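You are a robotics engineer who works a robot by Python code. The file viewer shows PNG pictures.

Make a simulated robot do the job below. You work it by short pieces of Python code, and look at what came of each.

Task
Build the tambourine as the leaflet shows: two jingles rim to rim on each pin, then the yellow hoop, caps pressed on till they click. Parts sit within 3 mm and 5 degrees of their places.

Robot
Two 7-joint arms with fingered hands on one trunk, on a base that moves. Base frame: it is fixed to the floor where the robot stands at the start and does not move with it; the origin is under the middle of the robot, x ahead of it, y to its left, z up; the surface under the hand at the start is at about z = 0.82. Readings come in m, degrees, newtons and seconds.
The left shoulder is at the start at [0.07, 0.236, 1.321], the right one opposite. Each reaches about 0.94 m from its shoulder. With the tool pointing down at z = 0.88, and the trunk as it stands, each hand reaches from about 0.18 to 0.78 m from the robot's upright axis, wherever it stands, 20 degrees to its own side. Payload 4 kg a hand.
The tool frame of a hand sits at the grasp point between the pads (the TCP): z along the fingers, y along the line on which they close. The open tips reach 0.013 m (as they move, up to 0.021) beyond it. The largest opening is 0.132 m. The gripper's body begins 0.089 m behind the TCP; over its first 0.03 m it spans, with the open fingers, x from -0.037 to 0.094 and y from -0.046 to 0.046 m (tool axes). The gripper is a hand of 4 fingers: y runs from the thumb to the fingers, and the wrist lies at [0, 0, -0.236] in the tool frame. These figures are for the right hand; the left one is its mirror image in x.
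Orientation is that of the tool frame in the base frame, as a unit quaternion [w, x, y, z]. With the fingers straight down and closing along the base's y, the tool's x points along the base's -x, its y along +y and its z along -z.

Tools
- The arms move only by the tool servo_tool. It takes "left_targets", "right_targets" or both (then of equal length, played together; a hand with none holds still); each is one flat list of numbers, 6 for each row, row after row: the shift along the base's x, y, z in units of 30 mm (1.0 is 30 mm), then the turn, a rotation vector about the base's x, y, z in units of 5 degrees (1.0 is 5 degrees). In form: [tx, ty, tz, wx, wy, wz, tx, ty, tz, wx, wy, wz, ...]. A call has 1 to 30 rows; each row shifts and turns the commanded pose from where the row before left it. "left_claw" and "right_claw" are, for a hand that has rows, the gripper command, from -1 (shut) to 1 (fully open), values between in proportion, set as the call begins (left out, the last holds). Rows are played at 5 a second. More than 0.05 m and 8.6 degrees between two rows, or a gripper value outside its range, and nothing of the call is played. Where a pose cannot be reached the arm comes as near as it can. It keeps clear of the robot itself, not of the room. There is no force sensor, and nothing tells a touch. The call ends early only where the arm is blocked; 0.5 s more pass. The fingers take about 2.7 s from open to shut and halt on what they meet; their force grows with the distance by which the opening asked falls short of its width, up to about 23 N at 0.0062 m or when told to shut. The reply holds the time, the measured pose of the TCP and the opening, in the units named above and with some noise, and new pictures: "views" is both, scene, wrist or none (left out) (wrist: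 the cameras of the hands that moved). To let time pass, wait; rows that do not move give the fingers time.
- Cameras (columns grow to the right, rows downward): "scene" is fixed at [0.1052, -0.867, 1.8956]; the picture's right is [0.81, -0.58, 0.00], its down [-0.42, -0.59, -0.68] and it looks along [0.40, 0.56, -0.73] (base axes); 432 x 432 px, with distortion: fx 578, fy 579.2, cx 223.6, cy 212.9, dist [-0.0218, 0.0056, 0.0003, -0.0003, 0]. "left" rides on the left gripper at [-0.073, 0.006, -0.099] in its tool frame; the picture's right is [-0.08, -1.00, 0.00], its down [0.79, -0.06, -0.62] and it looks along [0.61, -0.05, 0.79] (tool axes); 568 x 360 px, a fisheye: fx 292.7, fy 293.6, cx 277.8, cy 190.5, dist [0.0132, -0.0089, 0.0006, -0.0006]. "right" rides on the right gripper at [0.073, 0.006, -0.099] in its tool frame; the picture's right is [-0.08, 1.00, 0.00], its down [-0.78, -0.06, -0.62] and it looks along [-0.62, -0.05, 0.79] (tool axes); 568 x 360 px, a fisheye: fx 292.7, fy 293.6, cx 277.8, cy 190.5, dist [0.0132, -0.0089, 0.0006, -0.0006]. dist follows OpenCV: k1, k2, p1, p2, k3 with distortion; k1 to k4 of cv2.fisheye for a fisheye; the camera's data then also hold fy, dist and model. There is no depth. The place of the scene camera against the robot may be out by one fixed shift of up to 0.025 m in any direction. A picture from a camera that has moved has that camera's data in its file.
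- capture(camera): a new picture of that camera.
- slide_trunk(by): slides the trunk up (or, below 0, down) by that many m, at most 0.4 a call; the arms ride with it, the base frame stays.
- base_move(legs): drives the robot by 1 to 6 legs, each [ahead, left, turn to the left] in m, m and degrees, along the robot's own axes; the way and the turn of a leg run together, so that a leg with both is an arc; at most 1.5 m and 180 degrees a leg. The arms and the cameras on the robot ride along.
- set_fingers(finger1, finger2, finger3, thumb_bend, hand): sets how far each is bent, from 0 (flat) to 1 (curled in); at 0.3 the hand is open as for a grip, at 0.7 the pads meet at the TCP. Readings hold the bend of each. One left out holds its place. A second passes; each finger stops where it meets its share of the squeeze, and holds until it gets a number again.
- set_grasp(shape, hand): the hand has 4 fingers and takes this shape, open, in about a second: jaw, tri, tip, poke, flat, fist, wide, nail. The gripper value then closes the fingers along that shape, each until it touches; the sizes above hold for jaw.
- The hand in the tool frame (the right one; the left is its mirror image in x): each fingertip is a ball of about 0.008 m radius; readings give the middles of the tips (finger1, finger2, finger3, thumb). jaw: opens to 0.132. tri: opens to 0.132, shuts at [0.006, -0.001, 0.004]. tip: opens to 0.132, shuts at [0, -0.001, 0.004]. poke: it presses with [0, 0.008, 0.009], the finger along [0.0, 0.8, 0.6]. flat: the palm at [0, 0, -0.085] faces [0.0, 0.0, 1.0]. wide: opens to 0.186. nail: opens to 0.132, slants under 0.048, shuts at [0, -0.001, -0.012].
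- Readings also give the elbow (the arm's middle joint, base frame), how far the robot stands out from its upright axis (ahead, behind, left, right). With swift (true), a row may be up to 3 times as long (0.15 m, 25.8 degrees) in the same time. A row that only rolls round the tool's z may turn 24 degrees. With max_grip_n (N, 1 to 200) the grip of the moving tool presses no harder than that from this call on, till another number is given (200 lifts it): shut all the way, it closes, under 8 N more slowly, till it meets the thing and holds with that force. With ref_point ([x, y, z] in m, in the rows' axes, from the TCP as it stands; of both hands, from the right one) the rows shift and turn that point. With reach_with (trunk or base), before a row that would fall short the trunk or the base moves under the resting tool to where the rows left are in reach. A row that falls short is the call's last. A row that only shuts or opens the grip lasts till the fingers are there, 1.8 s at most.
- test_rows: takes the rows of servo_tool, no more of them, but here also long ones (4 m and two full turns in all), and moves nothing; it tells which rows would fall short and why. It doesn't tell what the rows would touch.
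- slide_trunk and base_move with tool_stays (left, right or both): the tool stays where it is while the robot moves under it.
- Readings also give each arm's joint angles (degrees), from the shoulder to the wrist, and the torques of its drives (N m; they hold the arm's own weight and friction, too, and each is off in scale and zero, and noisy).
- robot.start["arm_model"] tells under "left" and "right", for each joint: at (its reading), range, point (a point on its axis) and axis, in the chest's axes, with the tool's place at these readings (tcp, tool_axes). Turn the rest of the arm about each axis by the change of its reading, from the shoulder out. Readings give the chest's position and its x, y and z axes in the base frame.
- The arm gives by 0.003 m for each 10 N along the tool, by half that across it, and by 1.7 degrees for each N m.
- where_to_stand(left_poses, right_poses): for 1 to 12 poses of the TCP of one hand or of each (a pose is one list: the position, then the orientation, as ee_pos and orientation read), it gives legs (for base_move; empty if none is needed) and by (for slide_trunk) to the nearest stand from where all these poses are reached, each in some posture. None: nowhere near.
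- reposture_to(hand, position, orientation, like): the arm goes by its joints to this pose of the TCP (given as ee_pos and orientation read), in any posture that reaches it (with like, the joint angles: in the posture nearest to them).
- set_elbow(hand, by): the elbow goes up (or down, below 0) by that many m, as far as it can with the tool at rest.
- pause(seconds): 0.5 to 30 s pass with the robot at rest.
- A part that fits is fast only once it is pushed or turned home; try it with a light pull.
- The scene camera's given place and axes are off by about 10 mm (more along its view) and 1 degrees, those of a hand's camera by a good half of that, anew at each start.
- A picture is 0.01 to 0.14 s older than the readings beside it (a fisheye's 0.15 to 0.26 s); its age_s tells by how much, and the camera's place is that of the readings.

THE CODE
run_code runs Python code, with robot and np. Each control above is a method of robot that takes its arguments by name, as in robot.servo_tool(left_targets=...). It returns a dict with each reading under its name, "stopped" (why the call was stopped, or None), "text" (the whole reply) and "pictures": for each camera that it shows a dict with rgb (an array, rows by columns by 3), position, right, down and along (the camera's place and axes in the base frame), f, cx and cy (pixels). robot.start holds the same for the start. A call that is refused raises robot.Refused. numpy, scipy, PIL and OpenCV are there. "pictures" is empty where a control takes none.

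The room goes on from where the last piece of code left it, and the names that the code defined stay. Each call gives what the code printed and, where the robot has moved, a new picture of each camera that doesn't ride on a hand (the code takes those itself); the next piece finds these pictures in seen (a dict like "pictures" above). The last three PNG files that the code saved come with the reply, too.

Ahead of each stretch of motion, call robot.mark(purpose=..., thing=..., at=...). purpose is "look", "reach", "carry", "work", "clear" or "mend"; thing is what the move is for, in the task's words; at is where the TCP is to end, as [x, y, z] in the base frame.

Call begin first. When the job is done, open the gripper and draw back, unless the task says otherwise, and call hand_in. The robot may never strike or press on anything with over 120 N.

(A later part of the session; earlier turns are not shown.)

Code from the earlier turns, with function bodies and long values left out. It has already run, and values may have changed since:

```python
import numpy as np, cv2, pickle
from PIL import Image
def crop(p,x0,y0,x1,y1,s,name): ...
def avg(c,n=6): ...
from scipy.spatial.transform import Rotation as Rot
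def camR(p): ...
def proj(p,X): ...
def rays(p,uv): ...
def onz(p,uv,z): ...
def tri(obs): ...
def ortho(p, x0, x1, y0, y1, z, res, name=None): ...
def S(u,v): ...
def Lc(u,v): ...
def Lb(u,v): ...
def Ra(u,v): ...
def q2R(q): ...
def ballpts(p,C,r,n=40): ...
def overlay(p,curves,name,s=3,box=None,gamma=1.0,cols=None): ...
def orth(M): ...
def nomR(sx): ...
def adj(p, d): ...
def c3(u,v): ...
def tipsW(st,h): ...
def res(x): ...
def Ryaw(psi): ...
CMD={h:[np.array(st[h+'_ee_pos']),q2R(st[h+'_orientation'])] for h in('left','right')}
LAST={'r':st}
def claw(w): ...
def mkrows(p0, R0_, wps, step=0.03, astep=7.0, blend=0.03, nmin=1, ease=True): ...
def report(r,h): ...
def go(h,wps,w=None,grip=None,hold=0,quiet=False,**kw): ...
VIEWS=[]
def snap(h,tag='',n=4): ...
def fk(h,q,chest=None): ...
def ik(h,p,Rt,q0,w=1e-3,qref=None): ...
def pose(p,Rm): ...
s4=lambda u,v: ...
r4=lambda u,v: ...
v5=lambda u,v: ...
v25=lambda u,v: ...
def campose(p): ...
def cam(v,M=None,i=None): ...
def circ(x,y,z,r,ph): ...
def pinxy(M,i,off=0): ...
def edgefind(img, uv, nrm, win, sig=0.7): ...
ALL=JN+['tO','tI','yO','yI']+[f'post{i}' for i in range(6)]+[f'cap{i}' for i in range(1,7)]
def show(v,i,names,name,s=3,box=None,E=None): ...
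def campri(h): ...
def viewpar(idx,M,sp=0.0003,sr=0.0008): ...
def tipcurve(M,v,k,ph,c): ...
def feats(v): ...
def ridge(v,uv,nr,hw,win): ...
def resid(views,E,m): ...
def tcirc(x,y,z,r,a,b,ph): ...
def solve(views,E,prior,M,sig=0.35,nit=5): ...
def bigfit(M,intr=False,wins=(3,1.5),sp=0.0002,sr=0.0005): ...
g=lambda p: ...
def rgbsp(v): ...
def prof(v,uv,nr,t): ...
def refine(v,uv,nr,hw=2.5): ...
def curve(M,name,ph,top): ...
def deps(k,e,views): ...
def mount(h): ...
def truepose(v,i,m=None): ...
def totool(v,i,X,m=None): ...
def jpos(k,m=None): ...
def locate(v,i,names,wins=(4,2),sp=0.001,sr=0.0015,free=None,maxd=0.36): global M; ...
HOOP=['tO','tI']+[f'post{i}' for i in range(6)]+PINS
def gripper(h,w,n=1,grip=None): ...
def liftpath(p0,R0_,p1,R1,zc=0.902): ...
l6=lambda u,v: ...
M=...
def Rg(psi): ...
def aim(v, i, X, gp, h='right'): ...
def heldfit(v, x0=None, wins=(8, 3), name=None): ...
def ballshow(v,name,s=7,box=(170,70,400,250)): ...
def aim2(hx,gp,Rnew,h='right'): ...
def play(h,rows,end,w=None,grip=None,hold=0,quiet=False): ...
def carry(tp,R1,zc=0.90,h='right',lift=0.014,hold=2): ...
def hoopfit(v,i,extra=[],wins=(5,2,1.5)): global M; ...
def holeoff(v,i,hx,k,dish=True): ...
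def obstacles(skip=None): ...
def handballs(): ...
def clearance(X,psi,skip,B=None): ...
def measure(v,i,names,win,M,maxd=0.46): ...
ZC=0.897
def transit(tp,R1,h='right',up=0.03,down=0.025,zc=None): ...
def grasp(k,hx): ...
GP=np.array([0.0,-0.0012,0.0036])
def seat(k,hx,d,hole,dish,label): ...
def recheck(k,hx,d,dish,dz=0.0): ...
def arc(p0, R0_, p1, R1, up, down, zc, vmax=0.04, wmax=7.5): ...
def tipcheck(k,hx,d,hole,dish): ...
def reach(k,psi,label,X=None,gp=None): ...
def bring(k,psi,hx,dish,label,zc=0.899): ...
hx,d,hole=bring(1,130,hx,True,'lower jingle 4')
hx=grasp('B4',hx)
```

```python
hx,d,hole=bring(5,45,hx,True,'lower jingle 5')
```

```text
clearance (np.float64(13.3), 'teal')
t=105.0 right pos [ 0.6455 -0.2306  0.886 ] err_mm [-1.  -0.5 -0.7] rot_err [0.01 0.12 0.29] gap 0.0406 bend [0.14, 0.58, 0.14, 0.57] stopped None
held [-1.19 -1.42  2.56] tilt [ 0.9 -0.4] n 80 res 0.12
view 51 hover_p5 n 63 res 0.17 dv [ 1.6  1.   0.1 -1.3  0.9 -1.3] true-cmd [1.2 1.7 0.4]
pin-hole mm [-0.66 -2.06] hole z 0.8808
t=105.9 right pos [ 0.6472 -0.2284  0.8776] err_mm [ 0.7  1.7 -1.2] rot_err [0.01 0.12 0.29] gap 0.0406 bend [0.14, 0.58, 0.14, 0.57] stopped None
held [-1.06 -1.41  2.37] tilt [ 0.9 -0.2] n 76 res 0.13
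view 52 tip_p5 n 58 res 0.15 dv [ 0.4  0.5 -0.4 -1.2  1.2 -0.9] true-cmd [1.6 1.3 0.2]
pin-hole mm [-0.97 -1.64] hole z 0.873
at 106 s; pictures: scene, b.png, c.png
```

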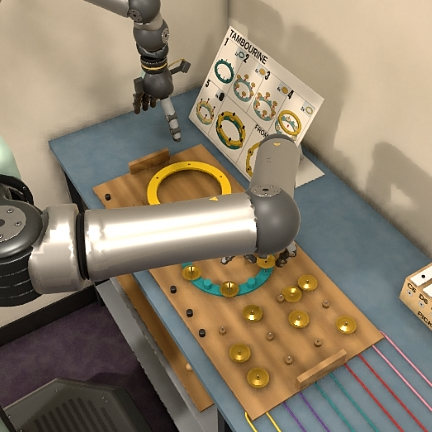

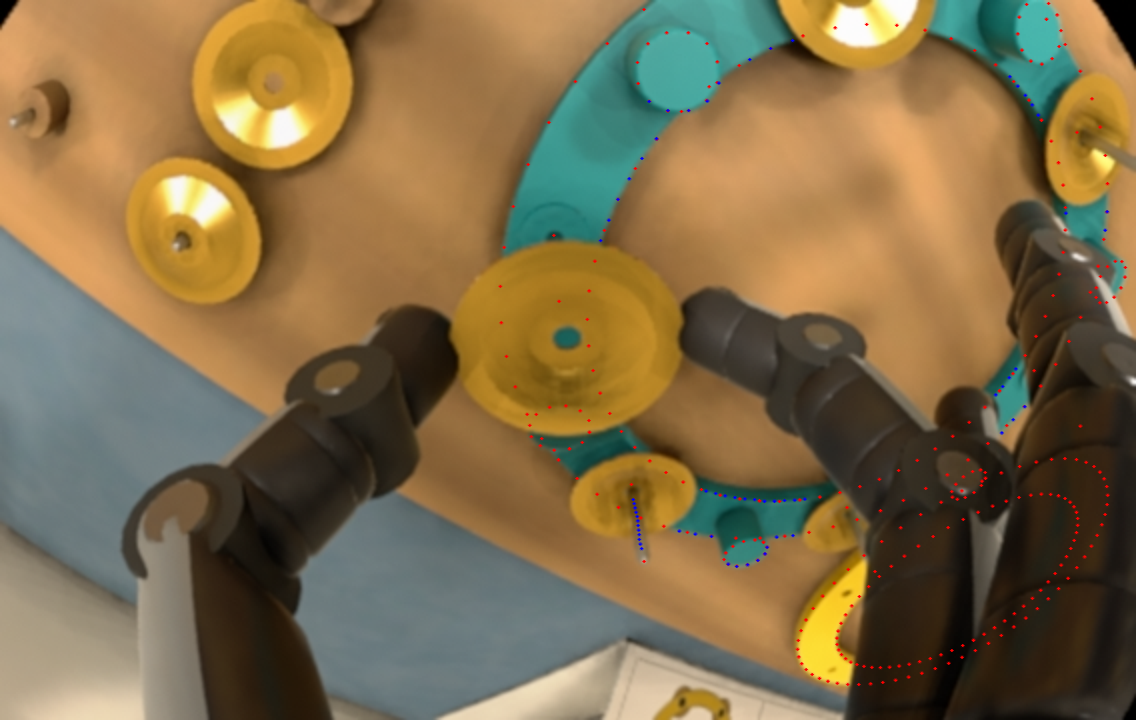

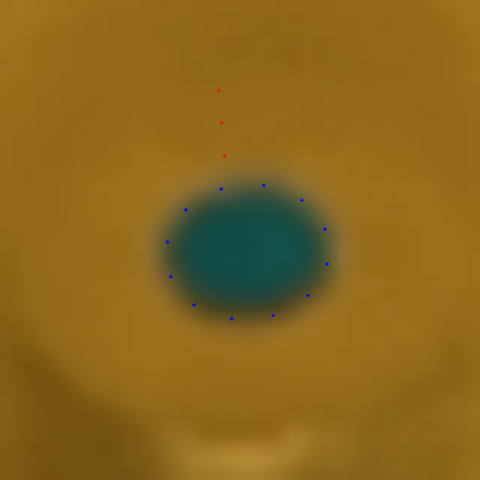

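```python
hx,d,hole=recheck(5,hx,d*0.9,True,dz=0.8718-hole[2])
Image.open('c.png').save('b.png')
if np.linalg.norm(d)<0.0009: seat(5,hx,d,hole,True,'lower jingle 5')
```

```text
t=106.5 right pos [ 0.6472 -0.2312  0.878 ] err_mm [1.6 0.4 0.3] rot_err [0.01 0.12 0.29] gap 0.0406 bend [0.14, 0.58, 0.14, 0.57] stopped None
held [-1.04 -1.38  2.32] tilt [ 1.1 -0.1] n 77 res 0.13
view 53 tip_p5 n 58 res 0.14 dv [ 1.4  0.1  0.5 -1.4  1.3 -1.2] true-cmd [1.7 0.9 0.6]
pin-hole mm [-0.17  0.26] hole z 0.8723
t=108.4 right pos [ 0.6453 -0.2313  0.8469] err_mm [-0.2  0.1 -0.5] rot_err [0.01 0.12 0.29] gap 0.0405 bend [0.14, 0.58, 0.14, 0.57] stopped None
held [-0.77 -1.46  1.72] tilt [ 1.  -0.1] n 70 res 0.11
view 54 seat_p5 n 67 res 0.13 dv [ 0.5  0.4 -0.1 -1.4  1.5 -0.7] true-cmd [ 1.   0.6 -0.1]
pin-hole mm [0.77 0.66] hole z 0.8419
t=110.1 right pos [ 0.6453 -0.2313  0.8471] err_mm [-0.2  0.1 -0.3] rot_err [0.01 0.12 0.29] gap 0.0529 bend [0.02, 0.54, 0.0, 0.54] stopped None
held [-0.93 -1.52  3.18] tilt [2.1 0.3] n 82 res 0.11
view 55 rel_p5 n 69 res 0.16 dv [ 0.6  0.6 -0.2 -1.1  1.9 -1.2] true-cmd [1.1 0.6 0.3]
pin-hole mm [0.59 0.59] hole z 0.8408
at 110 s; pictures: scene, b.png, a.png, c.png
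```

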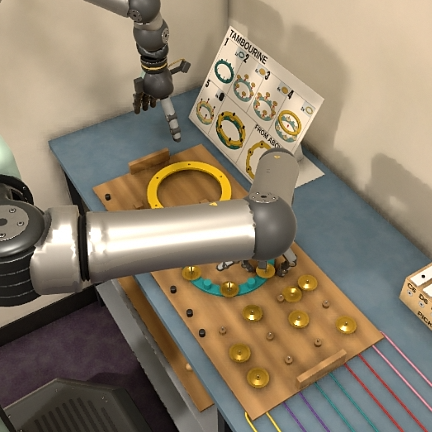

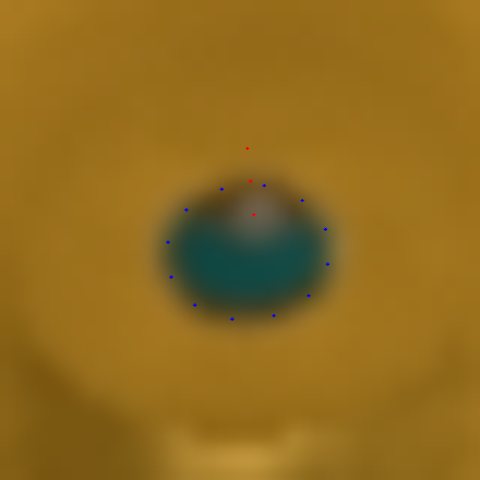

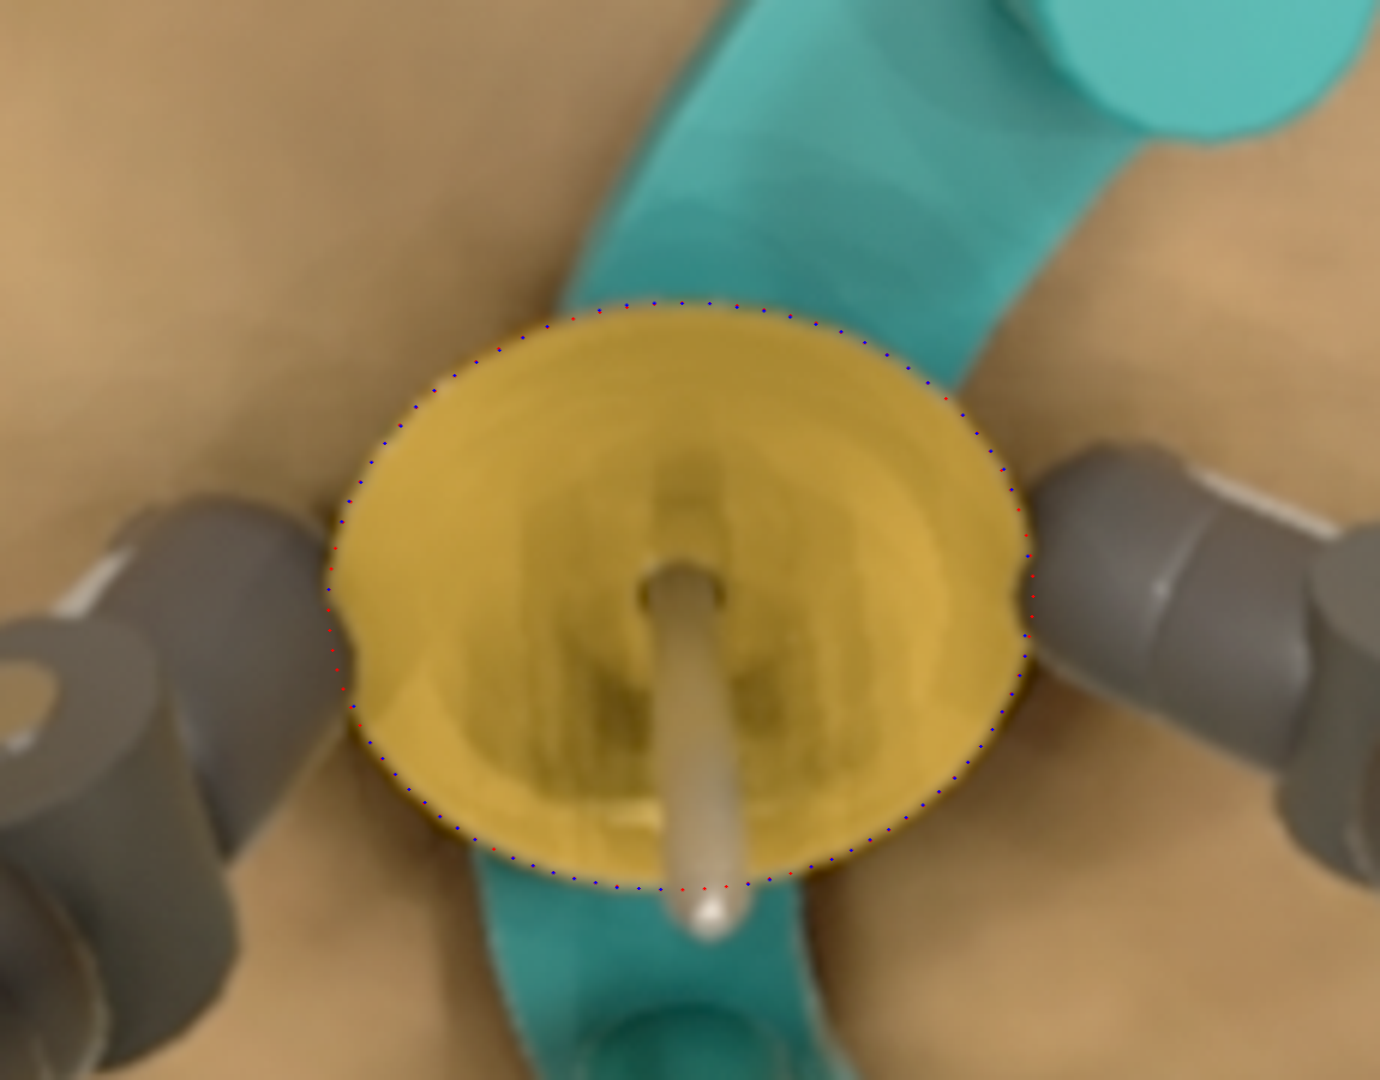

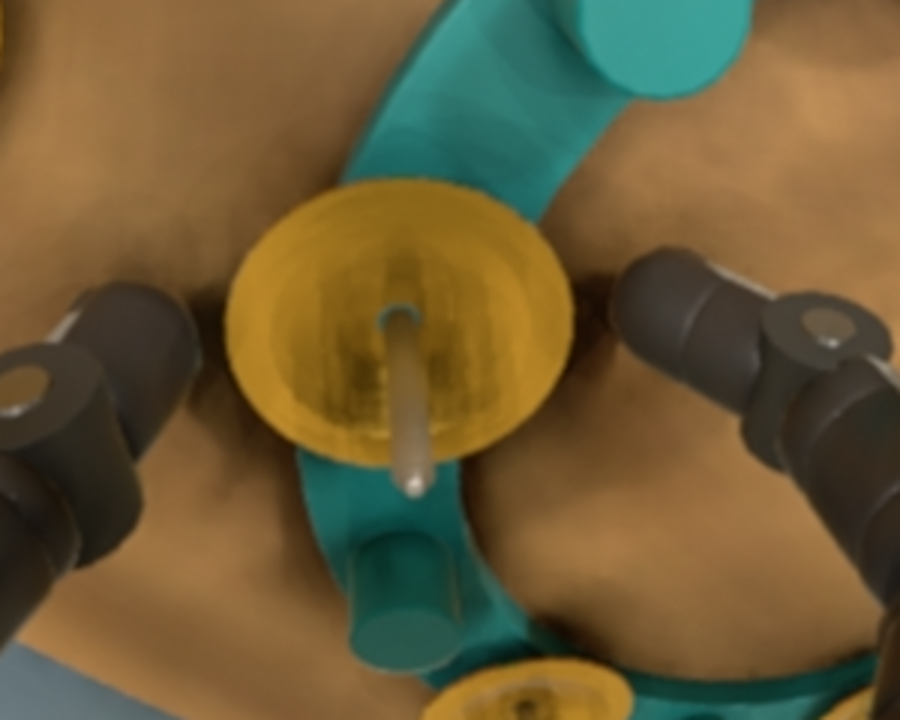

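```python
_curve3=curve
def curve(M,name,ph,top):
    if name=='JF':
        X=tcirc(M['Fx'],M['Fy'],M['Fz'],M['rj'],M['Fa'],M['Fb'],ph); X[:,2]+=np.where(top,0.5,-0.5)*M['th']; return X
    return _curve3(M,name,ph,top)
_deps1=deps
def deps(k,e,views):
    if k[0]=='F': return e[1]=='JF'
    return _deps1(k,e,views)
c=cam(VIEWS[51],M,51); X=onz(c,[273/2,82/2],0.835)[0]; print(X)
M.update(Fx=X[0],Fy=X[1],Fz=0.835,Fa=0,Fb=0)
ids=[17,49,50,51,52,53]
for ii in (17,49,50): locate(VIEWS[ii],ii,['A2','A4','B3','B1','C4']+HOOP)
for win in(8,4,2,2):
    E=sum([measure(VIEWS[ii],ii,['JF'],win,M) for ii in ids],[])
    M,sd,e=solve(VIEWS,E,{k:(M[k],s) for k,s in(('Fx',0.01),('Fy',0.01),('Fz',0.01),('Fa',0.3),('Fb',0.3))},M)
print(e,[round(M[k],4) for k in('Fx','Fy','Fz')],np.degrees([M['Fa'],M['Fb']]),[(x[0],len(x[2])) for x in E])
for ii,nm in((17,'a.png'),(49,'b.png'),(51,'c.png')):
    u=proj(cam(VIEWS[ii],M,ii),[M['Fx'],M['Fy'],M['Fz']])[0]
    show(VIEWS[ii],ii,['JF','A4'],nm,s=6,box=(max(u[0]-90,0),max(u[1]-60,0),u[0]+80,u[1]+70),E=E)
```

```text
[ 0.6589 -0.3103  0.835 ]
view 17 liftA3b n 156 res 0.14 dv [ 1.5  0.1 -1.1  2.  -0.3 -1.4]
view 49 atB4 n 117 res 0.19 dv [ 1.1  1.7 -0.3  1.3 -3.1  2.7]
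view 50 gripB4 n 113 res 0.19 dv [ 0.6  0.9 -0.4  1.3 -4.8  2.2]
0.26522619584098917 [np.float64(0.6605), np.float64(-0.3117), np.float64(0.8337)] [-0.1386 -0.0748] [(17, 22), (49, 30), (50, 24), (51, 25), (52, 24), (53, 28)]
at 110 s; pictures: a.png, b.png, c.png
```

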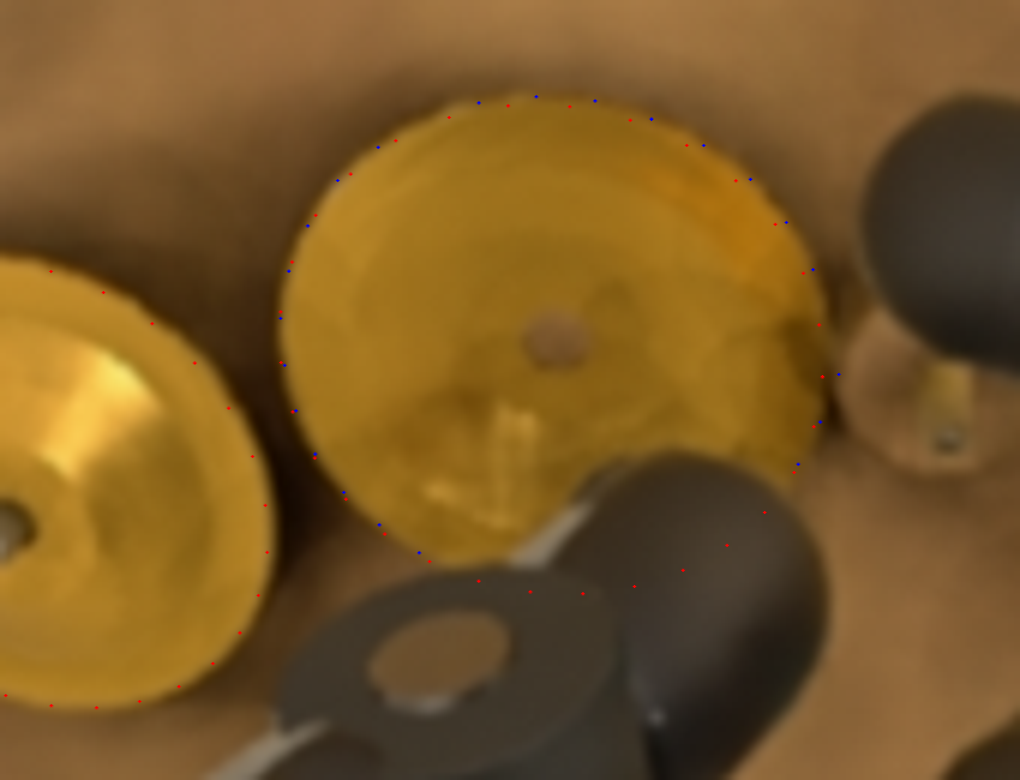

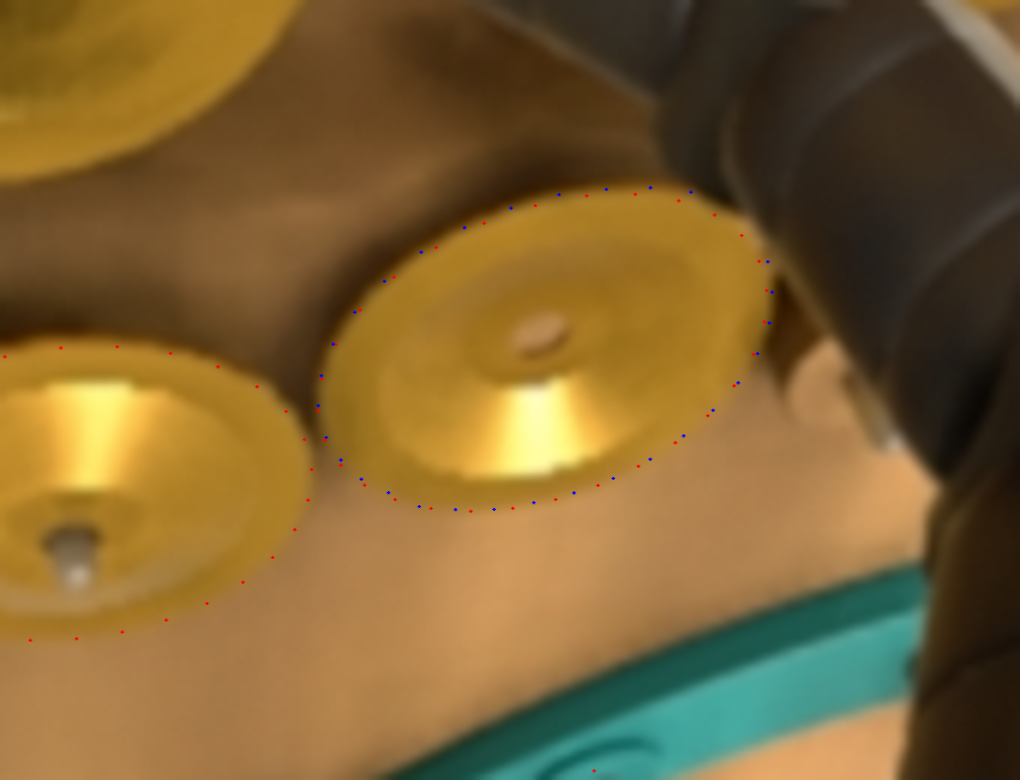

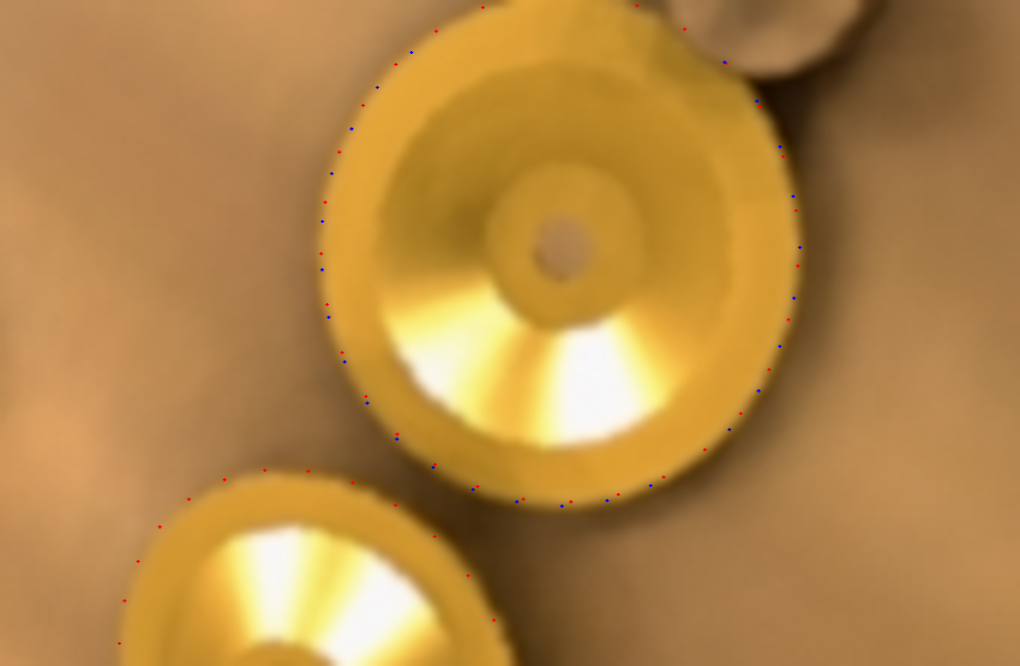

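```python
FALLEN=np.array([M['Fx'],M['Fy'],M['Fz']])
Xg=np.array([M['Fx'],M['Fy'],0.8385])
print([(psi,float(clearance(Xg,psi,'F')[0]),clearance(Xg,psi,'F')[1]) for psi in list(range(-50,30,5))+list(range(140,215,5))])
print([(psi,float(clearance(np.array([*pinxy(M,2),0.845]),psi,2)[0])) for psi in list(range(-30,60,10))+list(range(170,215,10))])
print(LAST['r']['right_joint angles'])
```

```text
[(-50, -0.8, 'A4'), (-45, 2.0, 'B3'), (-40, 0.4, 'B3'), (-35, -0.6, 'B3'), (-30, -1.0, 'B3'), (-25, -0.9, 'post5'), (-20, -2.9, 'J5'), (-15, -4.0, 'J5'), (-10, -4.0, 'J5'), (-5, -4.0, 'J5'), (0, -4.0, 'J5'), (5, -4.0, 'J5'), (10, -3.9, 'J5'), (15, -4.0, 'J5'), (20, -5.0, 'post4'), (25, -8.0, 'post4'), (140, 0.0, 'B3'), (145, -1.2, 'B3'), (150, -1.7, 'B3'), (155, -1.5, 'B3'), (160, -0.7, 'B3'), (165, 0.2, 'B3'), (170, 0.5, 'B3'), (175, 1.8, 'B3'), (180, 4.7, 'B3'), (185, 4.5, 'J5'), (190, 4.4, 'J5'), (195, 4.9, 'J5'), (200, 4.7, 'B4ped'), (205, 6.6, 'B4ped'), (210, 10.1, 'C4')]
[(-30, -3.1), (-20, 0.1), (-10, 4.6), (0, 6.2), (10, 5.4), (20, 5.6), (30, 14.2), (40, 12.9), (50, 10.0), (170, 2.5), (180, 6.6), (190, 13.4), (200, 14.6), (210, 14.7)]
[83.7, 25.4, -110.1, 75.6, -66.3, 1.8, 5.9]
at 110 s; pictures: none, as the robot has not moved
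```

```python
R1=Ryaw(188); gpF=np.array([0,-0.0012,0.012]); tp=FALLEN-R1@gpF+[-0.001,0,0]
p0,R0_=CMD['right']; t1=tp+[0,0,0.02]
def arcyaw(p0,psi0,p1,psi1,up,down,zc,wmax=12,tilt0=-1.8,tilt1=-1.8,vmax=0.04):
    L=np.linalg.norm((p1-p0)[:2]); N=int(max(5,np.ceil(1.57*L/vmax),np.ceil(1.57*abs(psi1-psi0)/wmax)))
    s=np.r_[np.zeros(max(len(up)-1,0)),(1-np.cos(np.pi*np.arange(1,N+1)/N))/2,np.ones(max(len(down)-1,0))]
    z=np.full(len(s),zc); z[:len(up)]=up; z[len(s)-len(down):]=down
    Pp=np.vstack([p0,np.c_[p0[:2]+np.outer(s,(p1-p0)[:2]),z]])
    Rs=[Ryaw(psi0+(psi1-psi0)*t)@Rot.from_euler('x',tilt0+(tilt1-tilt0)*t,degrees=True).as_matrix() for t in np.r_[0,s]]
    return np.c_[np.diff(Pp,axis=0)/0.03,[np.degrees(Rot.from_matrix(b@a.T).as_rotvec())/5 for a,b in zip(Rs[:-1],Rs[1:])]]
rows=arcyaw(p0,45,t1,188,[p0[2]+0.012,p0[2]+0.034,ZC],[ZC-0.006,t1[2]+0.009,t1[2]],ZC,wmax=8.5,tilt1=0)
print(len(rows)); print(robot.test_rows(right_targets=[float(x) for x in mkrows(p0,R0_,[(t1,R1)],astep=20).ravel()])['text'])
robot.mark(purpose='mend',thing='fallen lower jingle',at=[float(x) for x in tp-[0,0,0.003]])
if len(rows)>30:
    rows=arcyaw(p0,45,t1,188,[p0[2]+0.012,p0[2]+0.034,ZC],[ZC-0.006,t1[2]+0.009,t1[2]],ZC,wmax=99,tilt1=0,vmax=1.57*np.linalg.norm((t1-p0)[:2])/5)
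    # even turning with short ramps
    w=np.r_[0,0,0.3,0.7,np.ones(16),0.7,0.3,0,0]; s=np.cumsum(w)/w.sum()
    z=np.full(len(s),ZC); z[:3]=[p0[2]+0.012,p0[2]+0.034,ZC]; z[-3:]=[ZC-0.006,t1[2]+0.009,t1[2]]
    Pp=np.vstack([p0,np.c_[p0[:2]+np.outer(s,(t1-p0)[:2]),z]])
    Rs=[Ryaw(45+143*t)@Rot.from_euler('x',-1.8*(1-t),degrees=True).as_matrix() for t in np.r_[0,s]]
    rows=np.c_[np.diff(Pp,axis=0)/0.03,[np.degrees(Rot.from_matrix(b@a.T).as_rotvec())/5 for a,b in zip(Rs[:-1],Rs[1:])]]
r=play('right',[rows],(t1,R1)); print(r['right_joint angles'])
go('right',[(tp+[0,0,0.008],R1)],step=0.009,ease=False,hold=2)
v=snap('right','atF'); hx=heldfit(v,x0=np.r_[gpF+[0,0,0.008],0,0],wins=(12,4,2),name='a.png')
crop(v,0,0,568,360,2.5,'b.png')
```

```text
31
every row is in reach
right fingertips at the last pose, as now bent (base frame): [[0.697, -0.411, 0.877], [0.665, -0.347, 0.86], [0.652, -0.418, 0.877], [0.655, -0.278, 0.861]]
t=115.3 right pos [ 0.6602 -0.3123  0.8647] err_mm [ 0.5  0.6 -1. ] rot_err [-0.02  0.23 -0.09] gap 0.053 bend [0.02, 0.54, 0.0, 0.54] stopped None
[95.1, 29.6, -127.9, 79.0, -55.7, 10.7, -136.7]
t=116.2 right pos [ 0.6607 -0.3125  0.8537] err_mm [ 1.   0.4 -0. ] rot_err [-0.01  0.11 -0.09] gap 0.053 bend [0.02, 0.54, 0.0, 0.54] stopped None
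held [-2.12 -1.19 19.66] tilt [ 0.1 -0.3] n 64 res 0.07
at 116 s; pictures: scene, a.png, b.png
```

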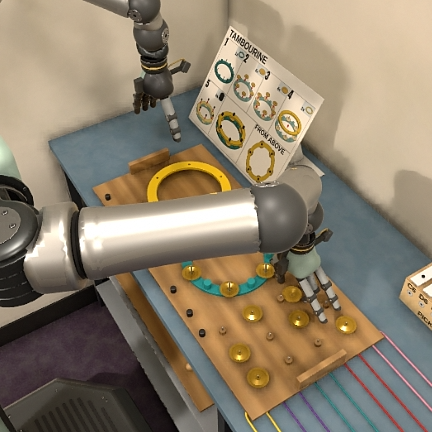

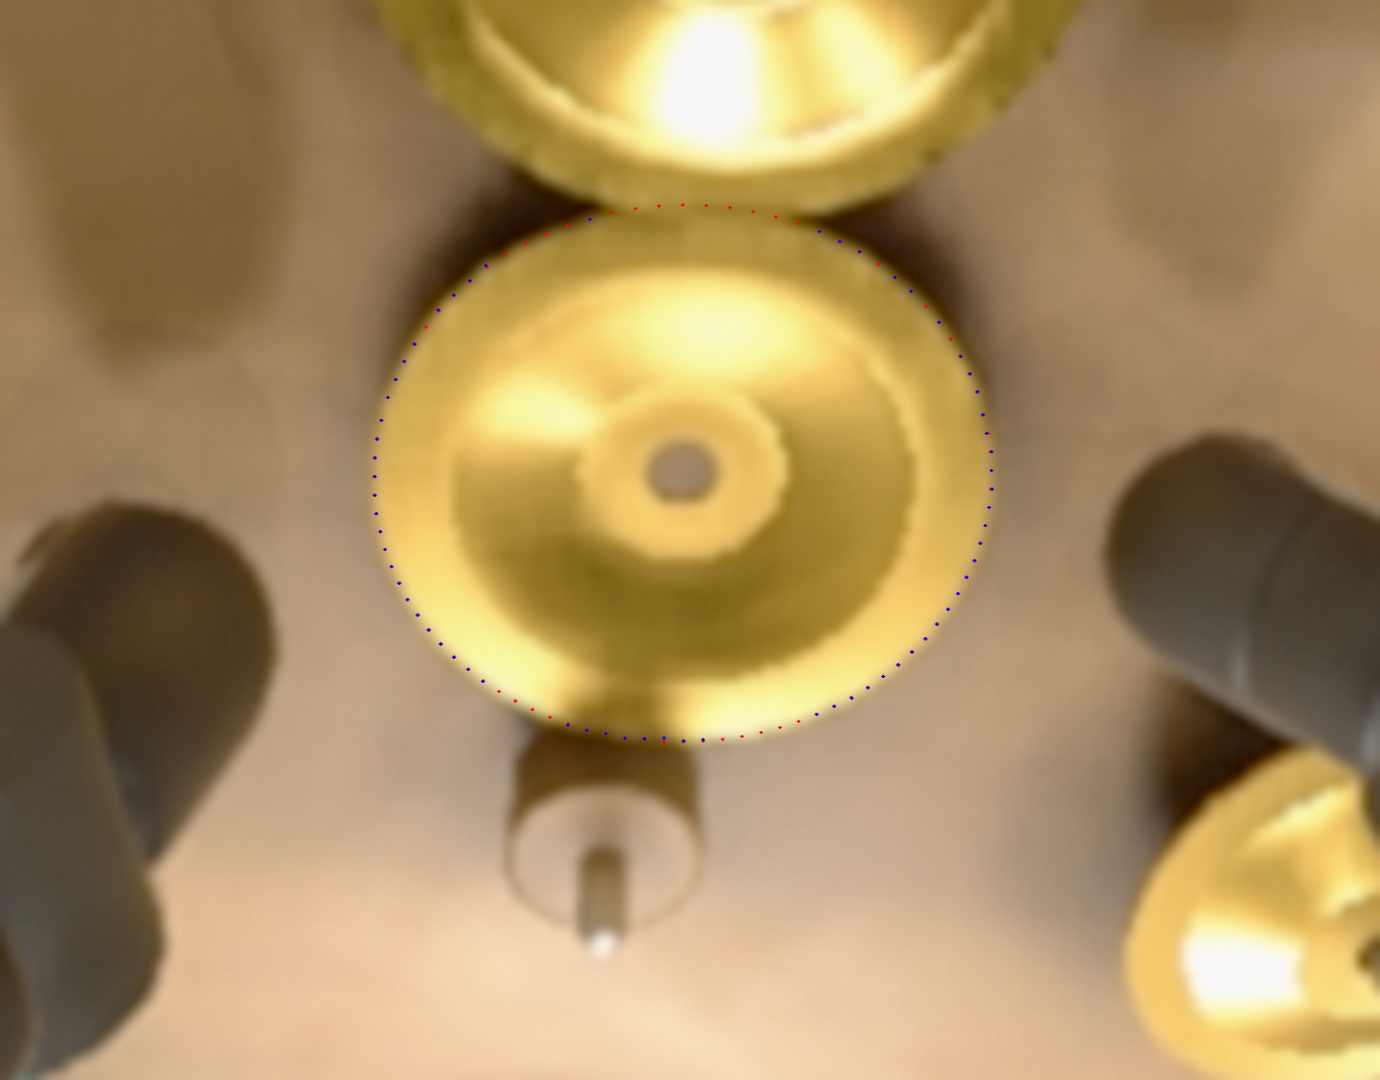

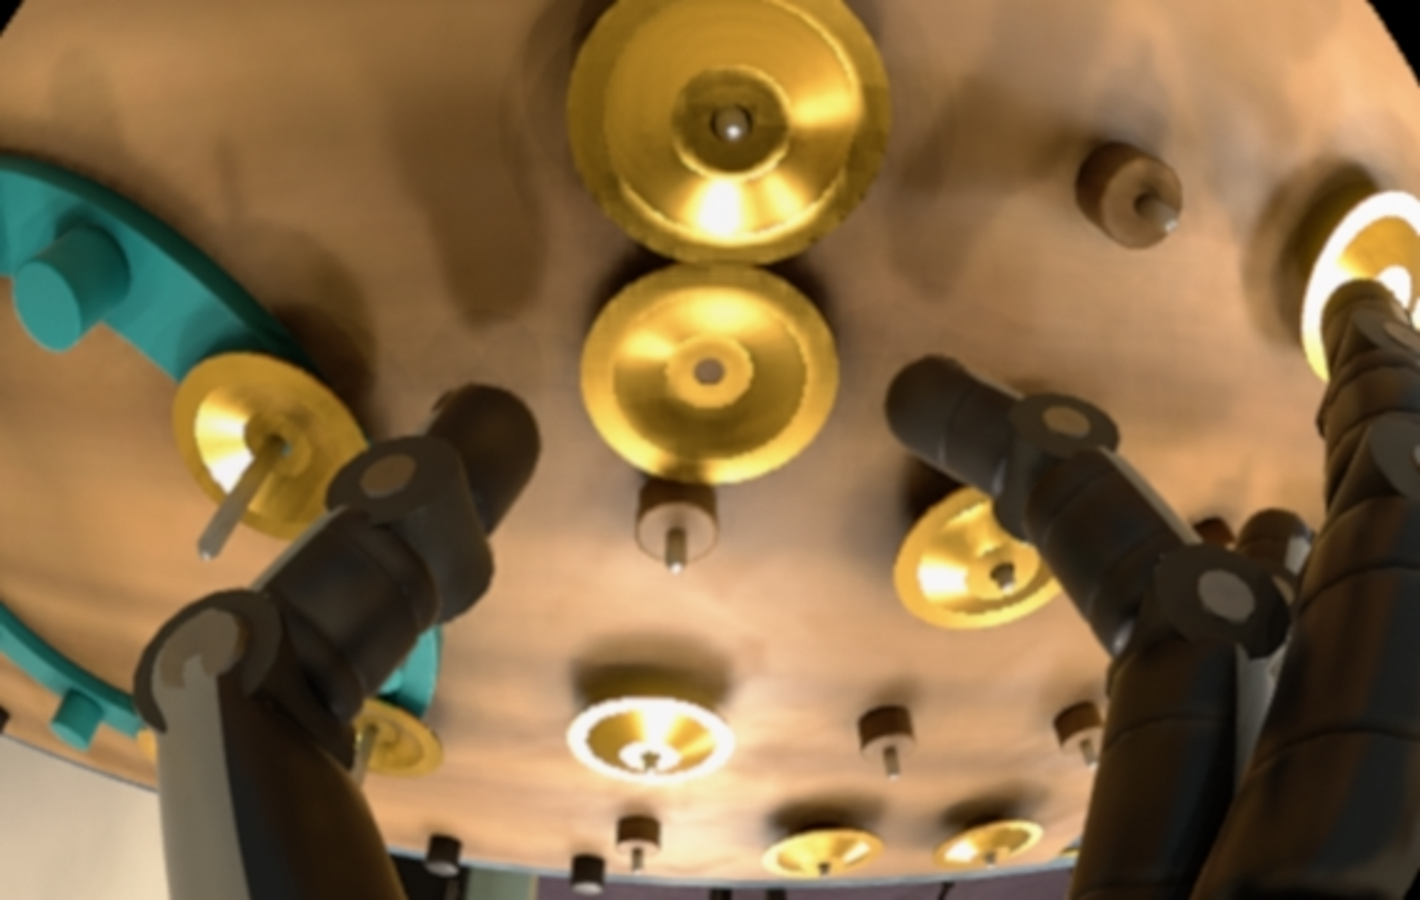

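```python
def bias(Rm): return np.array([0.0024,0.0003,0])+Rm@np.array([0.00035,0.0012,0])
gpF=np.array([0,-0.0012,0.0088]); tp=aim2(hx,gpF,R1)
r=go('right',[(tp,R1)],step=0.005,hold=2); print(r['right_fingertips'],r['right_joint torques'])
v=snap('right','atF2'); hx=heldfit(v,x0=np.r_[gpF,0,0],wins=(6,3,2))
ballshow(v,'a.png')
```

```text
t=117.5 right pos [ 0.6567 -0.3129  0.8441] err_mm [-0.9  0.3  1.2] rot_err [-0.12  0.11 -0.2 ] gap 0.0531 bend [0.02, 0.54, 0.0, 0.54] stopped None
[[0.0231, 0.102, -0.0116], [-0.0003, 0.0346, 0.0046], [-0.0232, 0.103, -0.0116], [0.0, -0.036, 0.0034]] [19.93, 0.01, 6.07, -1.64, -0.1, -0.12, 0.06]
held [ 0.4  -1.74 10.04] tilt [-0.1 -0. ] n 57 res 0.09
at 118 s; pictures: scene, a.png
```

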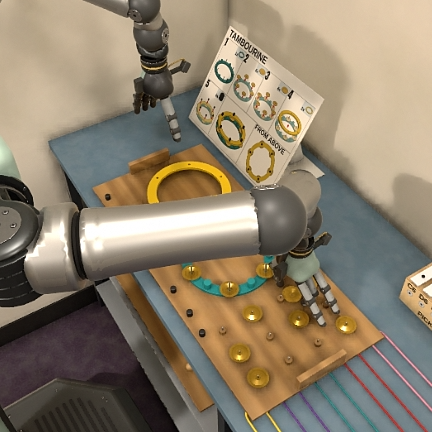

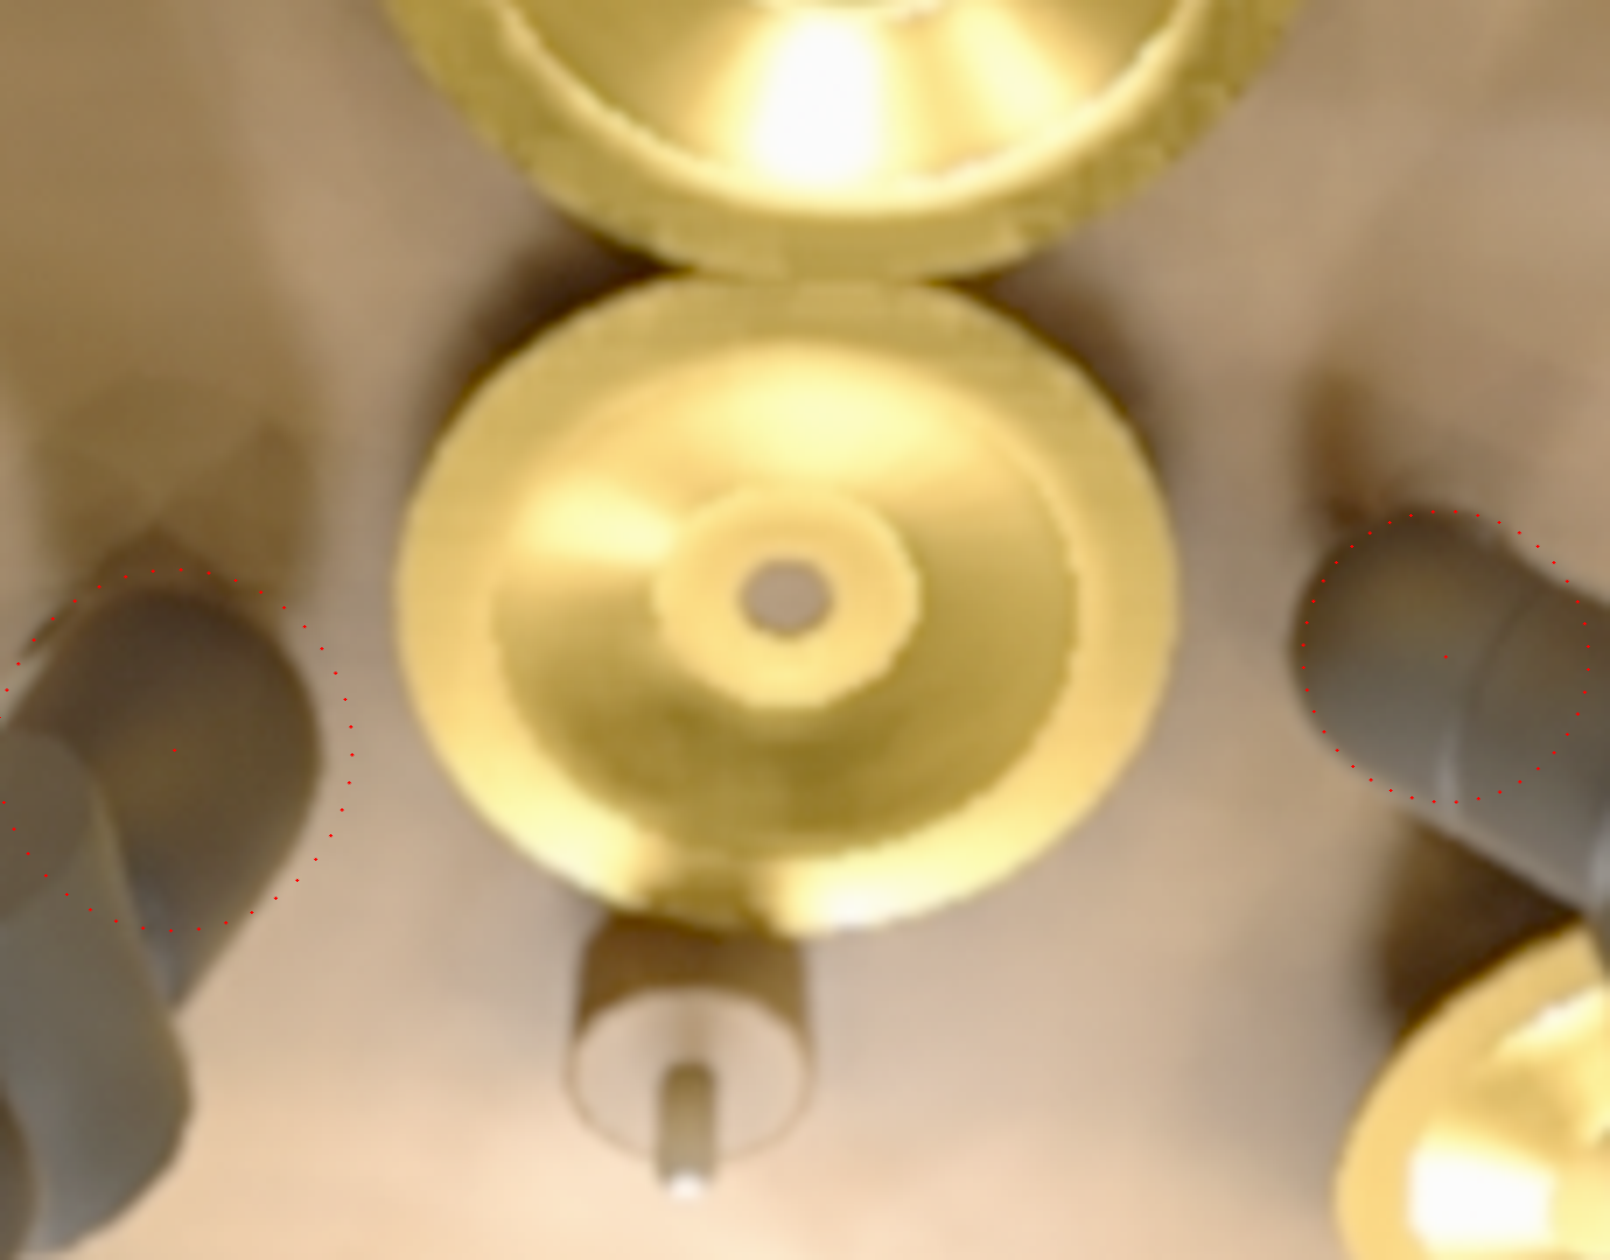

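```python
tp=CMD['right'][0]+R1@[0.0004,-0.0005,0]+[0,0,0.001]
go('right',[(tp,R1)],quiet=True)
r=gripper('right',0.030,n=4,grip=3); print(r['right_fingertips'])
v=snap('right','gripF'); hx=heldfit(v,x0=hx,wins=(6,3,2))
ballshow(v,'a.png')
```

```text
t=119.4 right pos [ 0.6574 -0.3133  0.8443] err_mm [-0.5 -0.7  0.4] rot_err [-0.01  0.11 -0.09] gap 0.034 bend [0.13, 0.6, 0.12, 0.6] stopped None
[[0.023, 0.0914, -0.0041], [-0.0001, 0.0245, 0.0051], [-0.0231, 0.093, -0.0037], [0.0007, -0.0265, 0.0037]]
held [ 0.39 -1.4  10.03] tilt [-0.   0.6] n 33 res 0.09
at 119 s; pictures: scene, a.png
```

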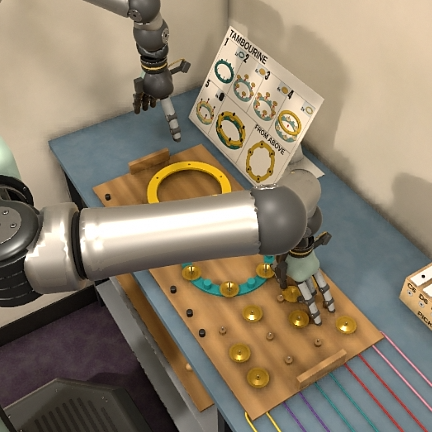

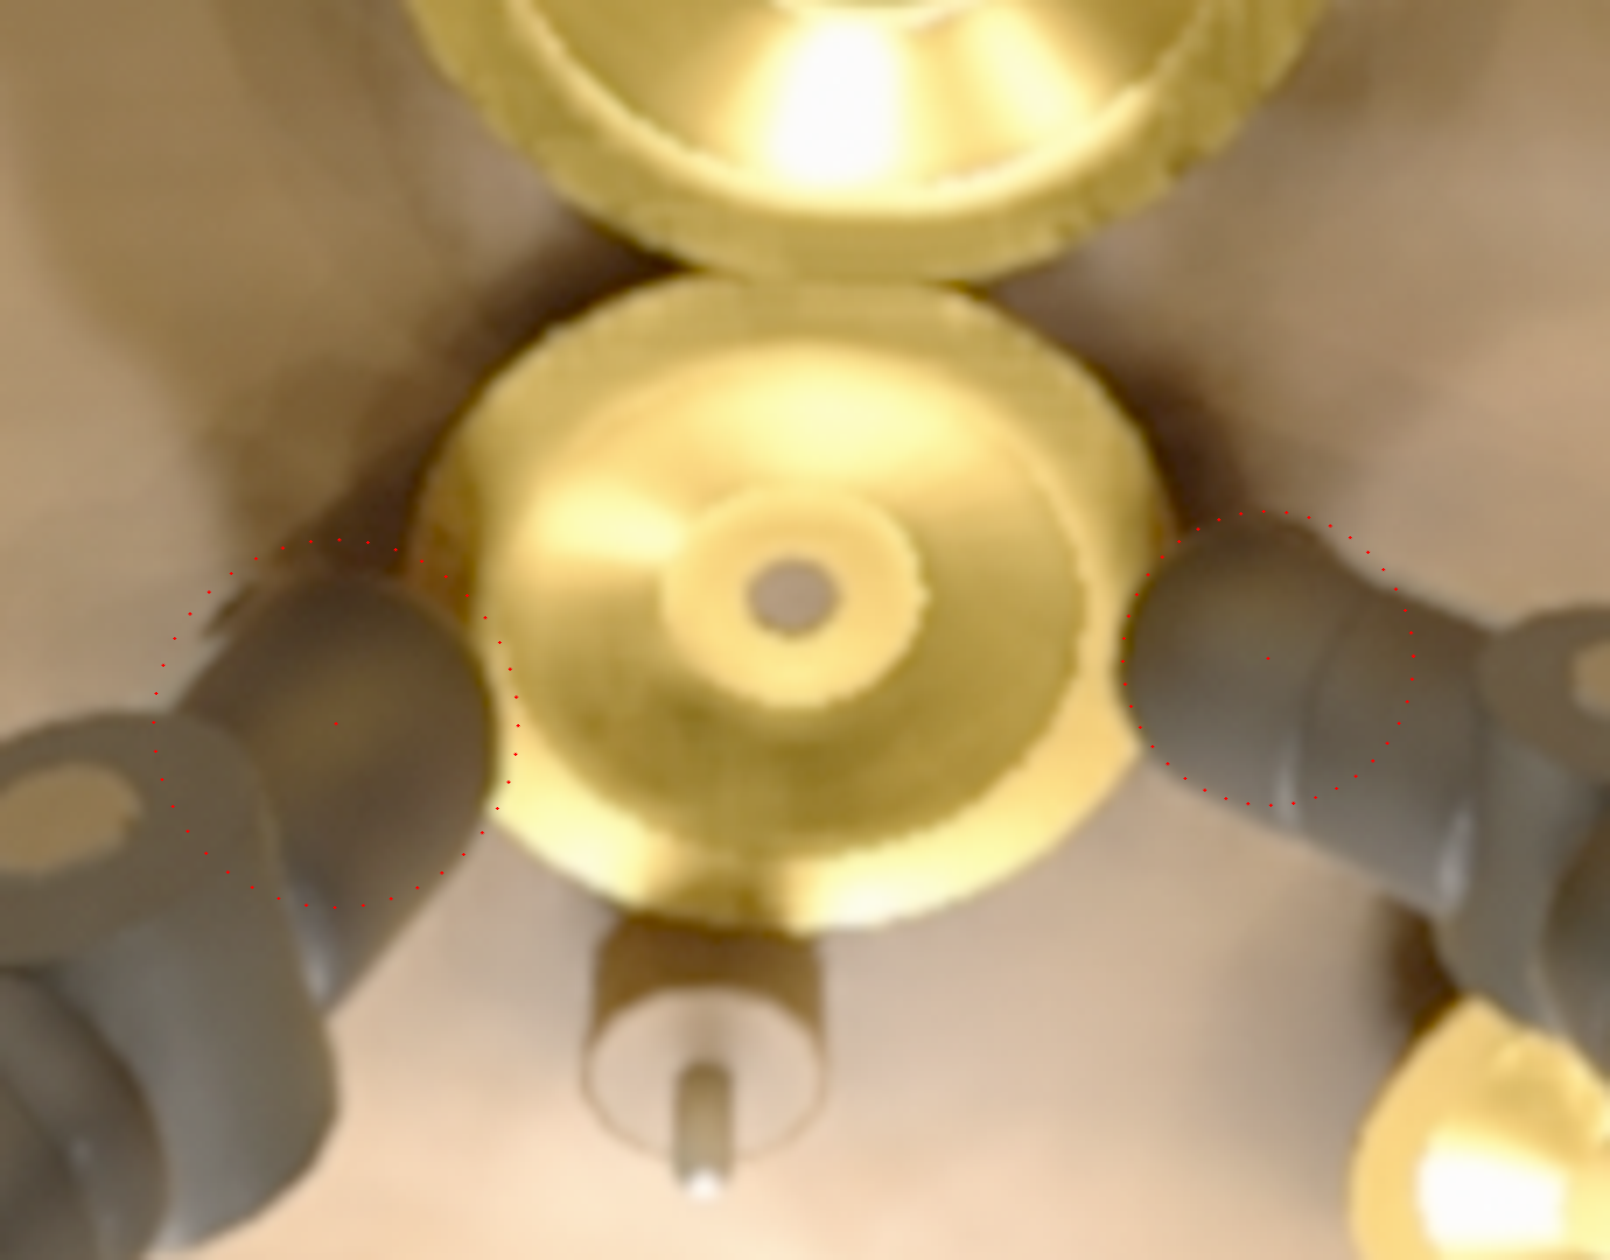

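```python
r=go('right',[(CMD['right'][0]+[0,0,0.003],R1)],step=0.0015,ease=False,hold=3); print(r['right_fingertips'])
v=snap('right','liftF'); hx=heldfit(v,x0=hx,wins=(6,3,2))
ballshow(v,'a.png')
```

```text
t=120.7 right pos [ 0.6575 -0.312   0.8468] err_mm [-0.4  0.6 -0.1] rot_err [-0.01  0.11 -0.09] gap 0.0297 bend [0.01, 0.61, 0.02, 0.61] stopped None
[[0.0231, 0.1021, -0.0105], [-0.0005, 0.0232, 0.0051], [-0.0233, 0.1023, -0.0112], [-0.0001, -0.0246, 0.0044]]
held [ 0.26 -2.97 13.07] tilt [-0.3 -0. ] n 37 res 0.1
at 121 s; pictures: scene, a.png
```

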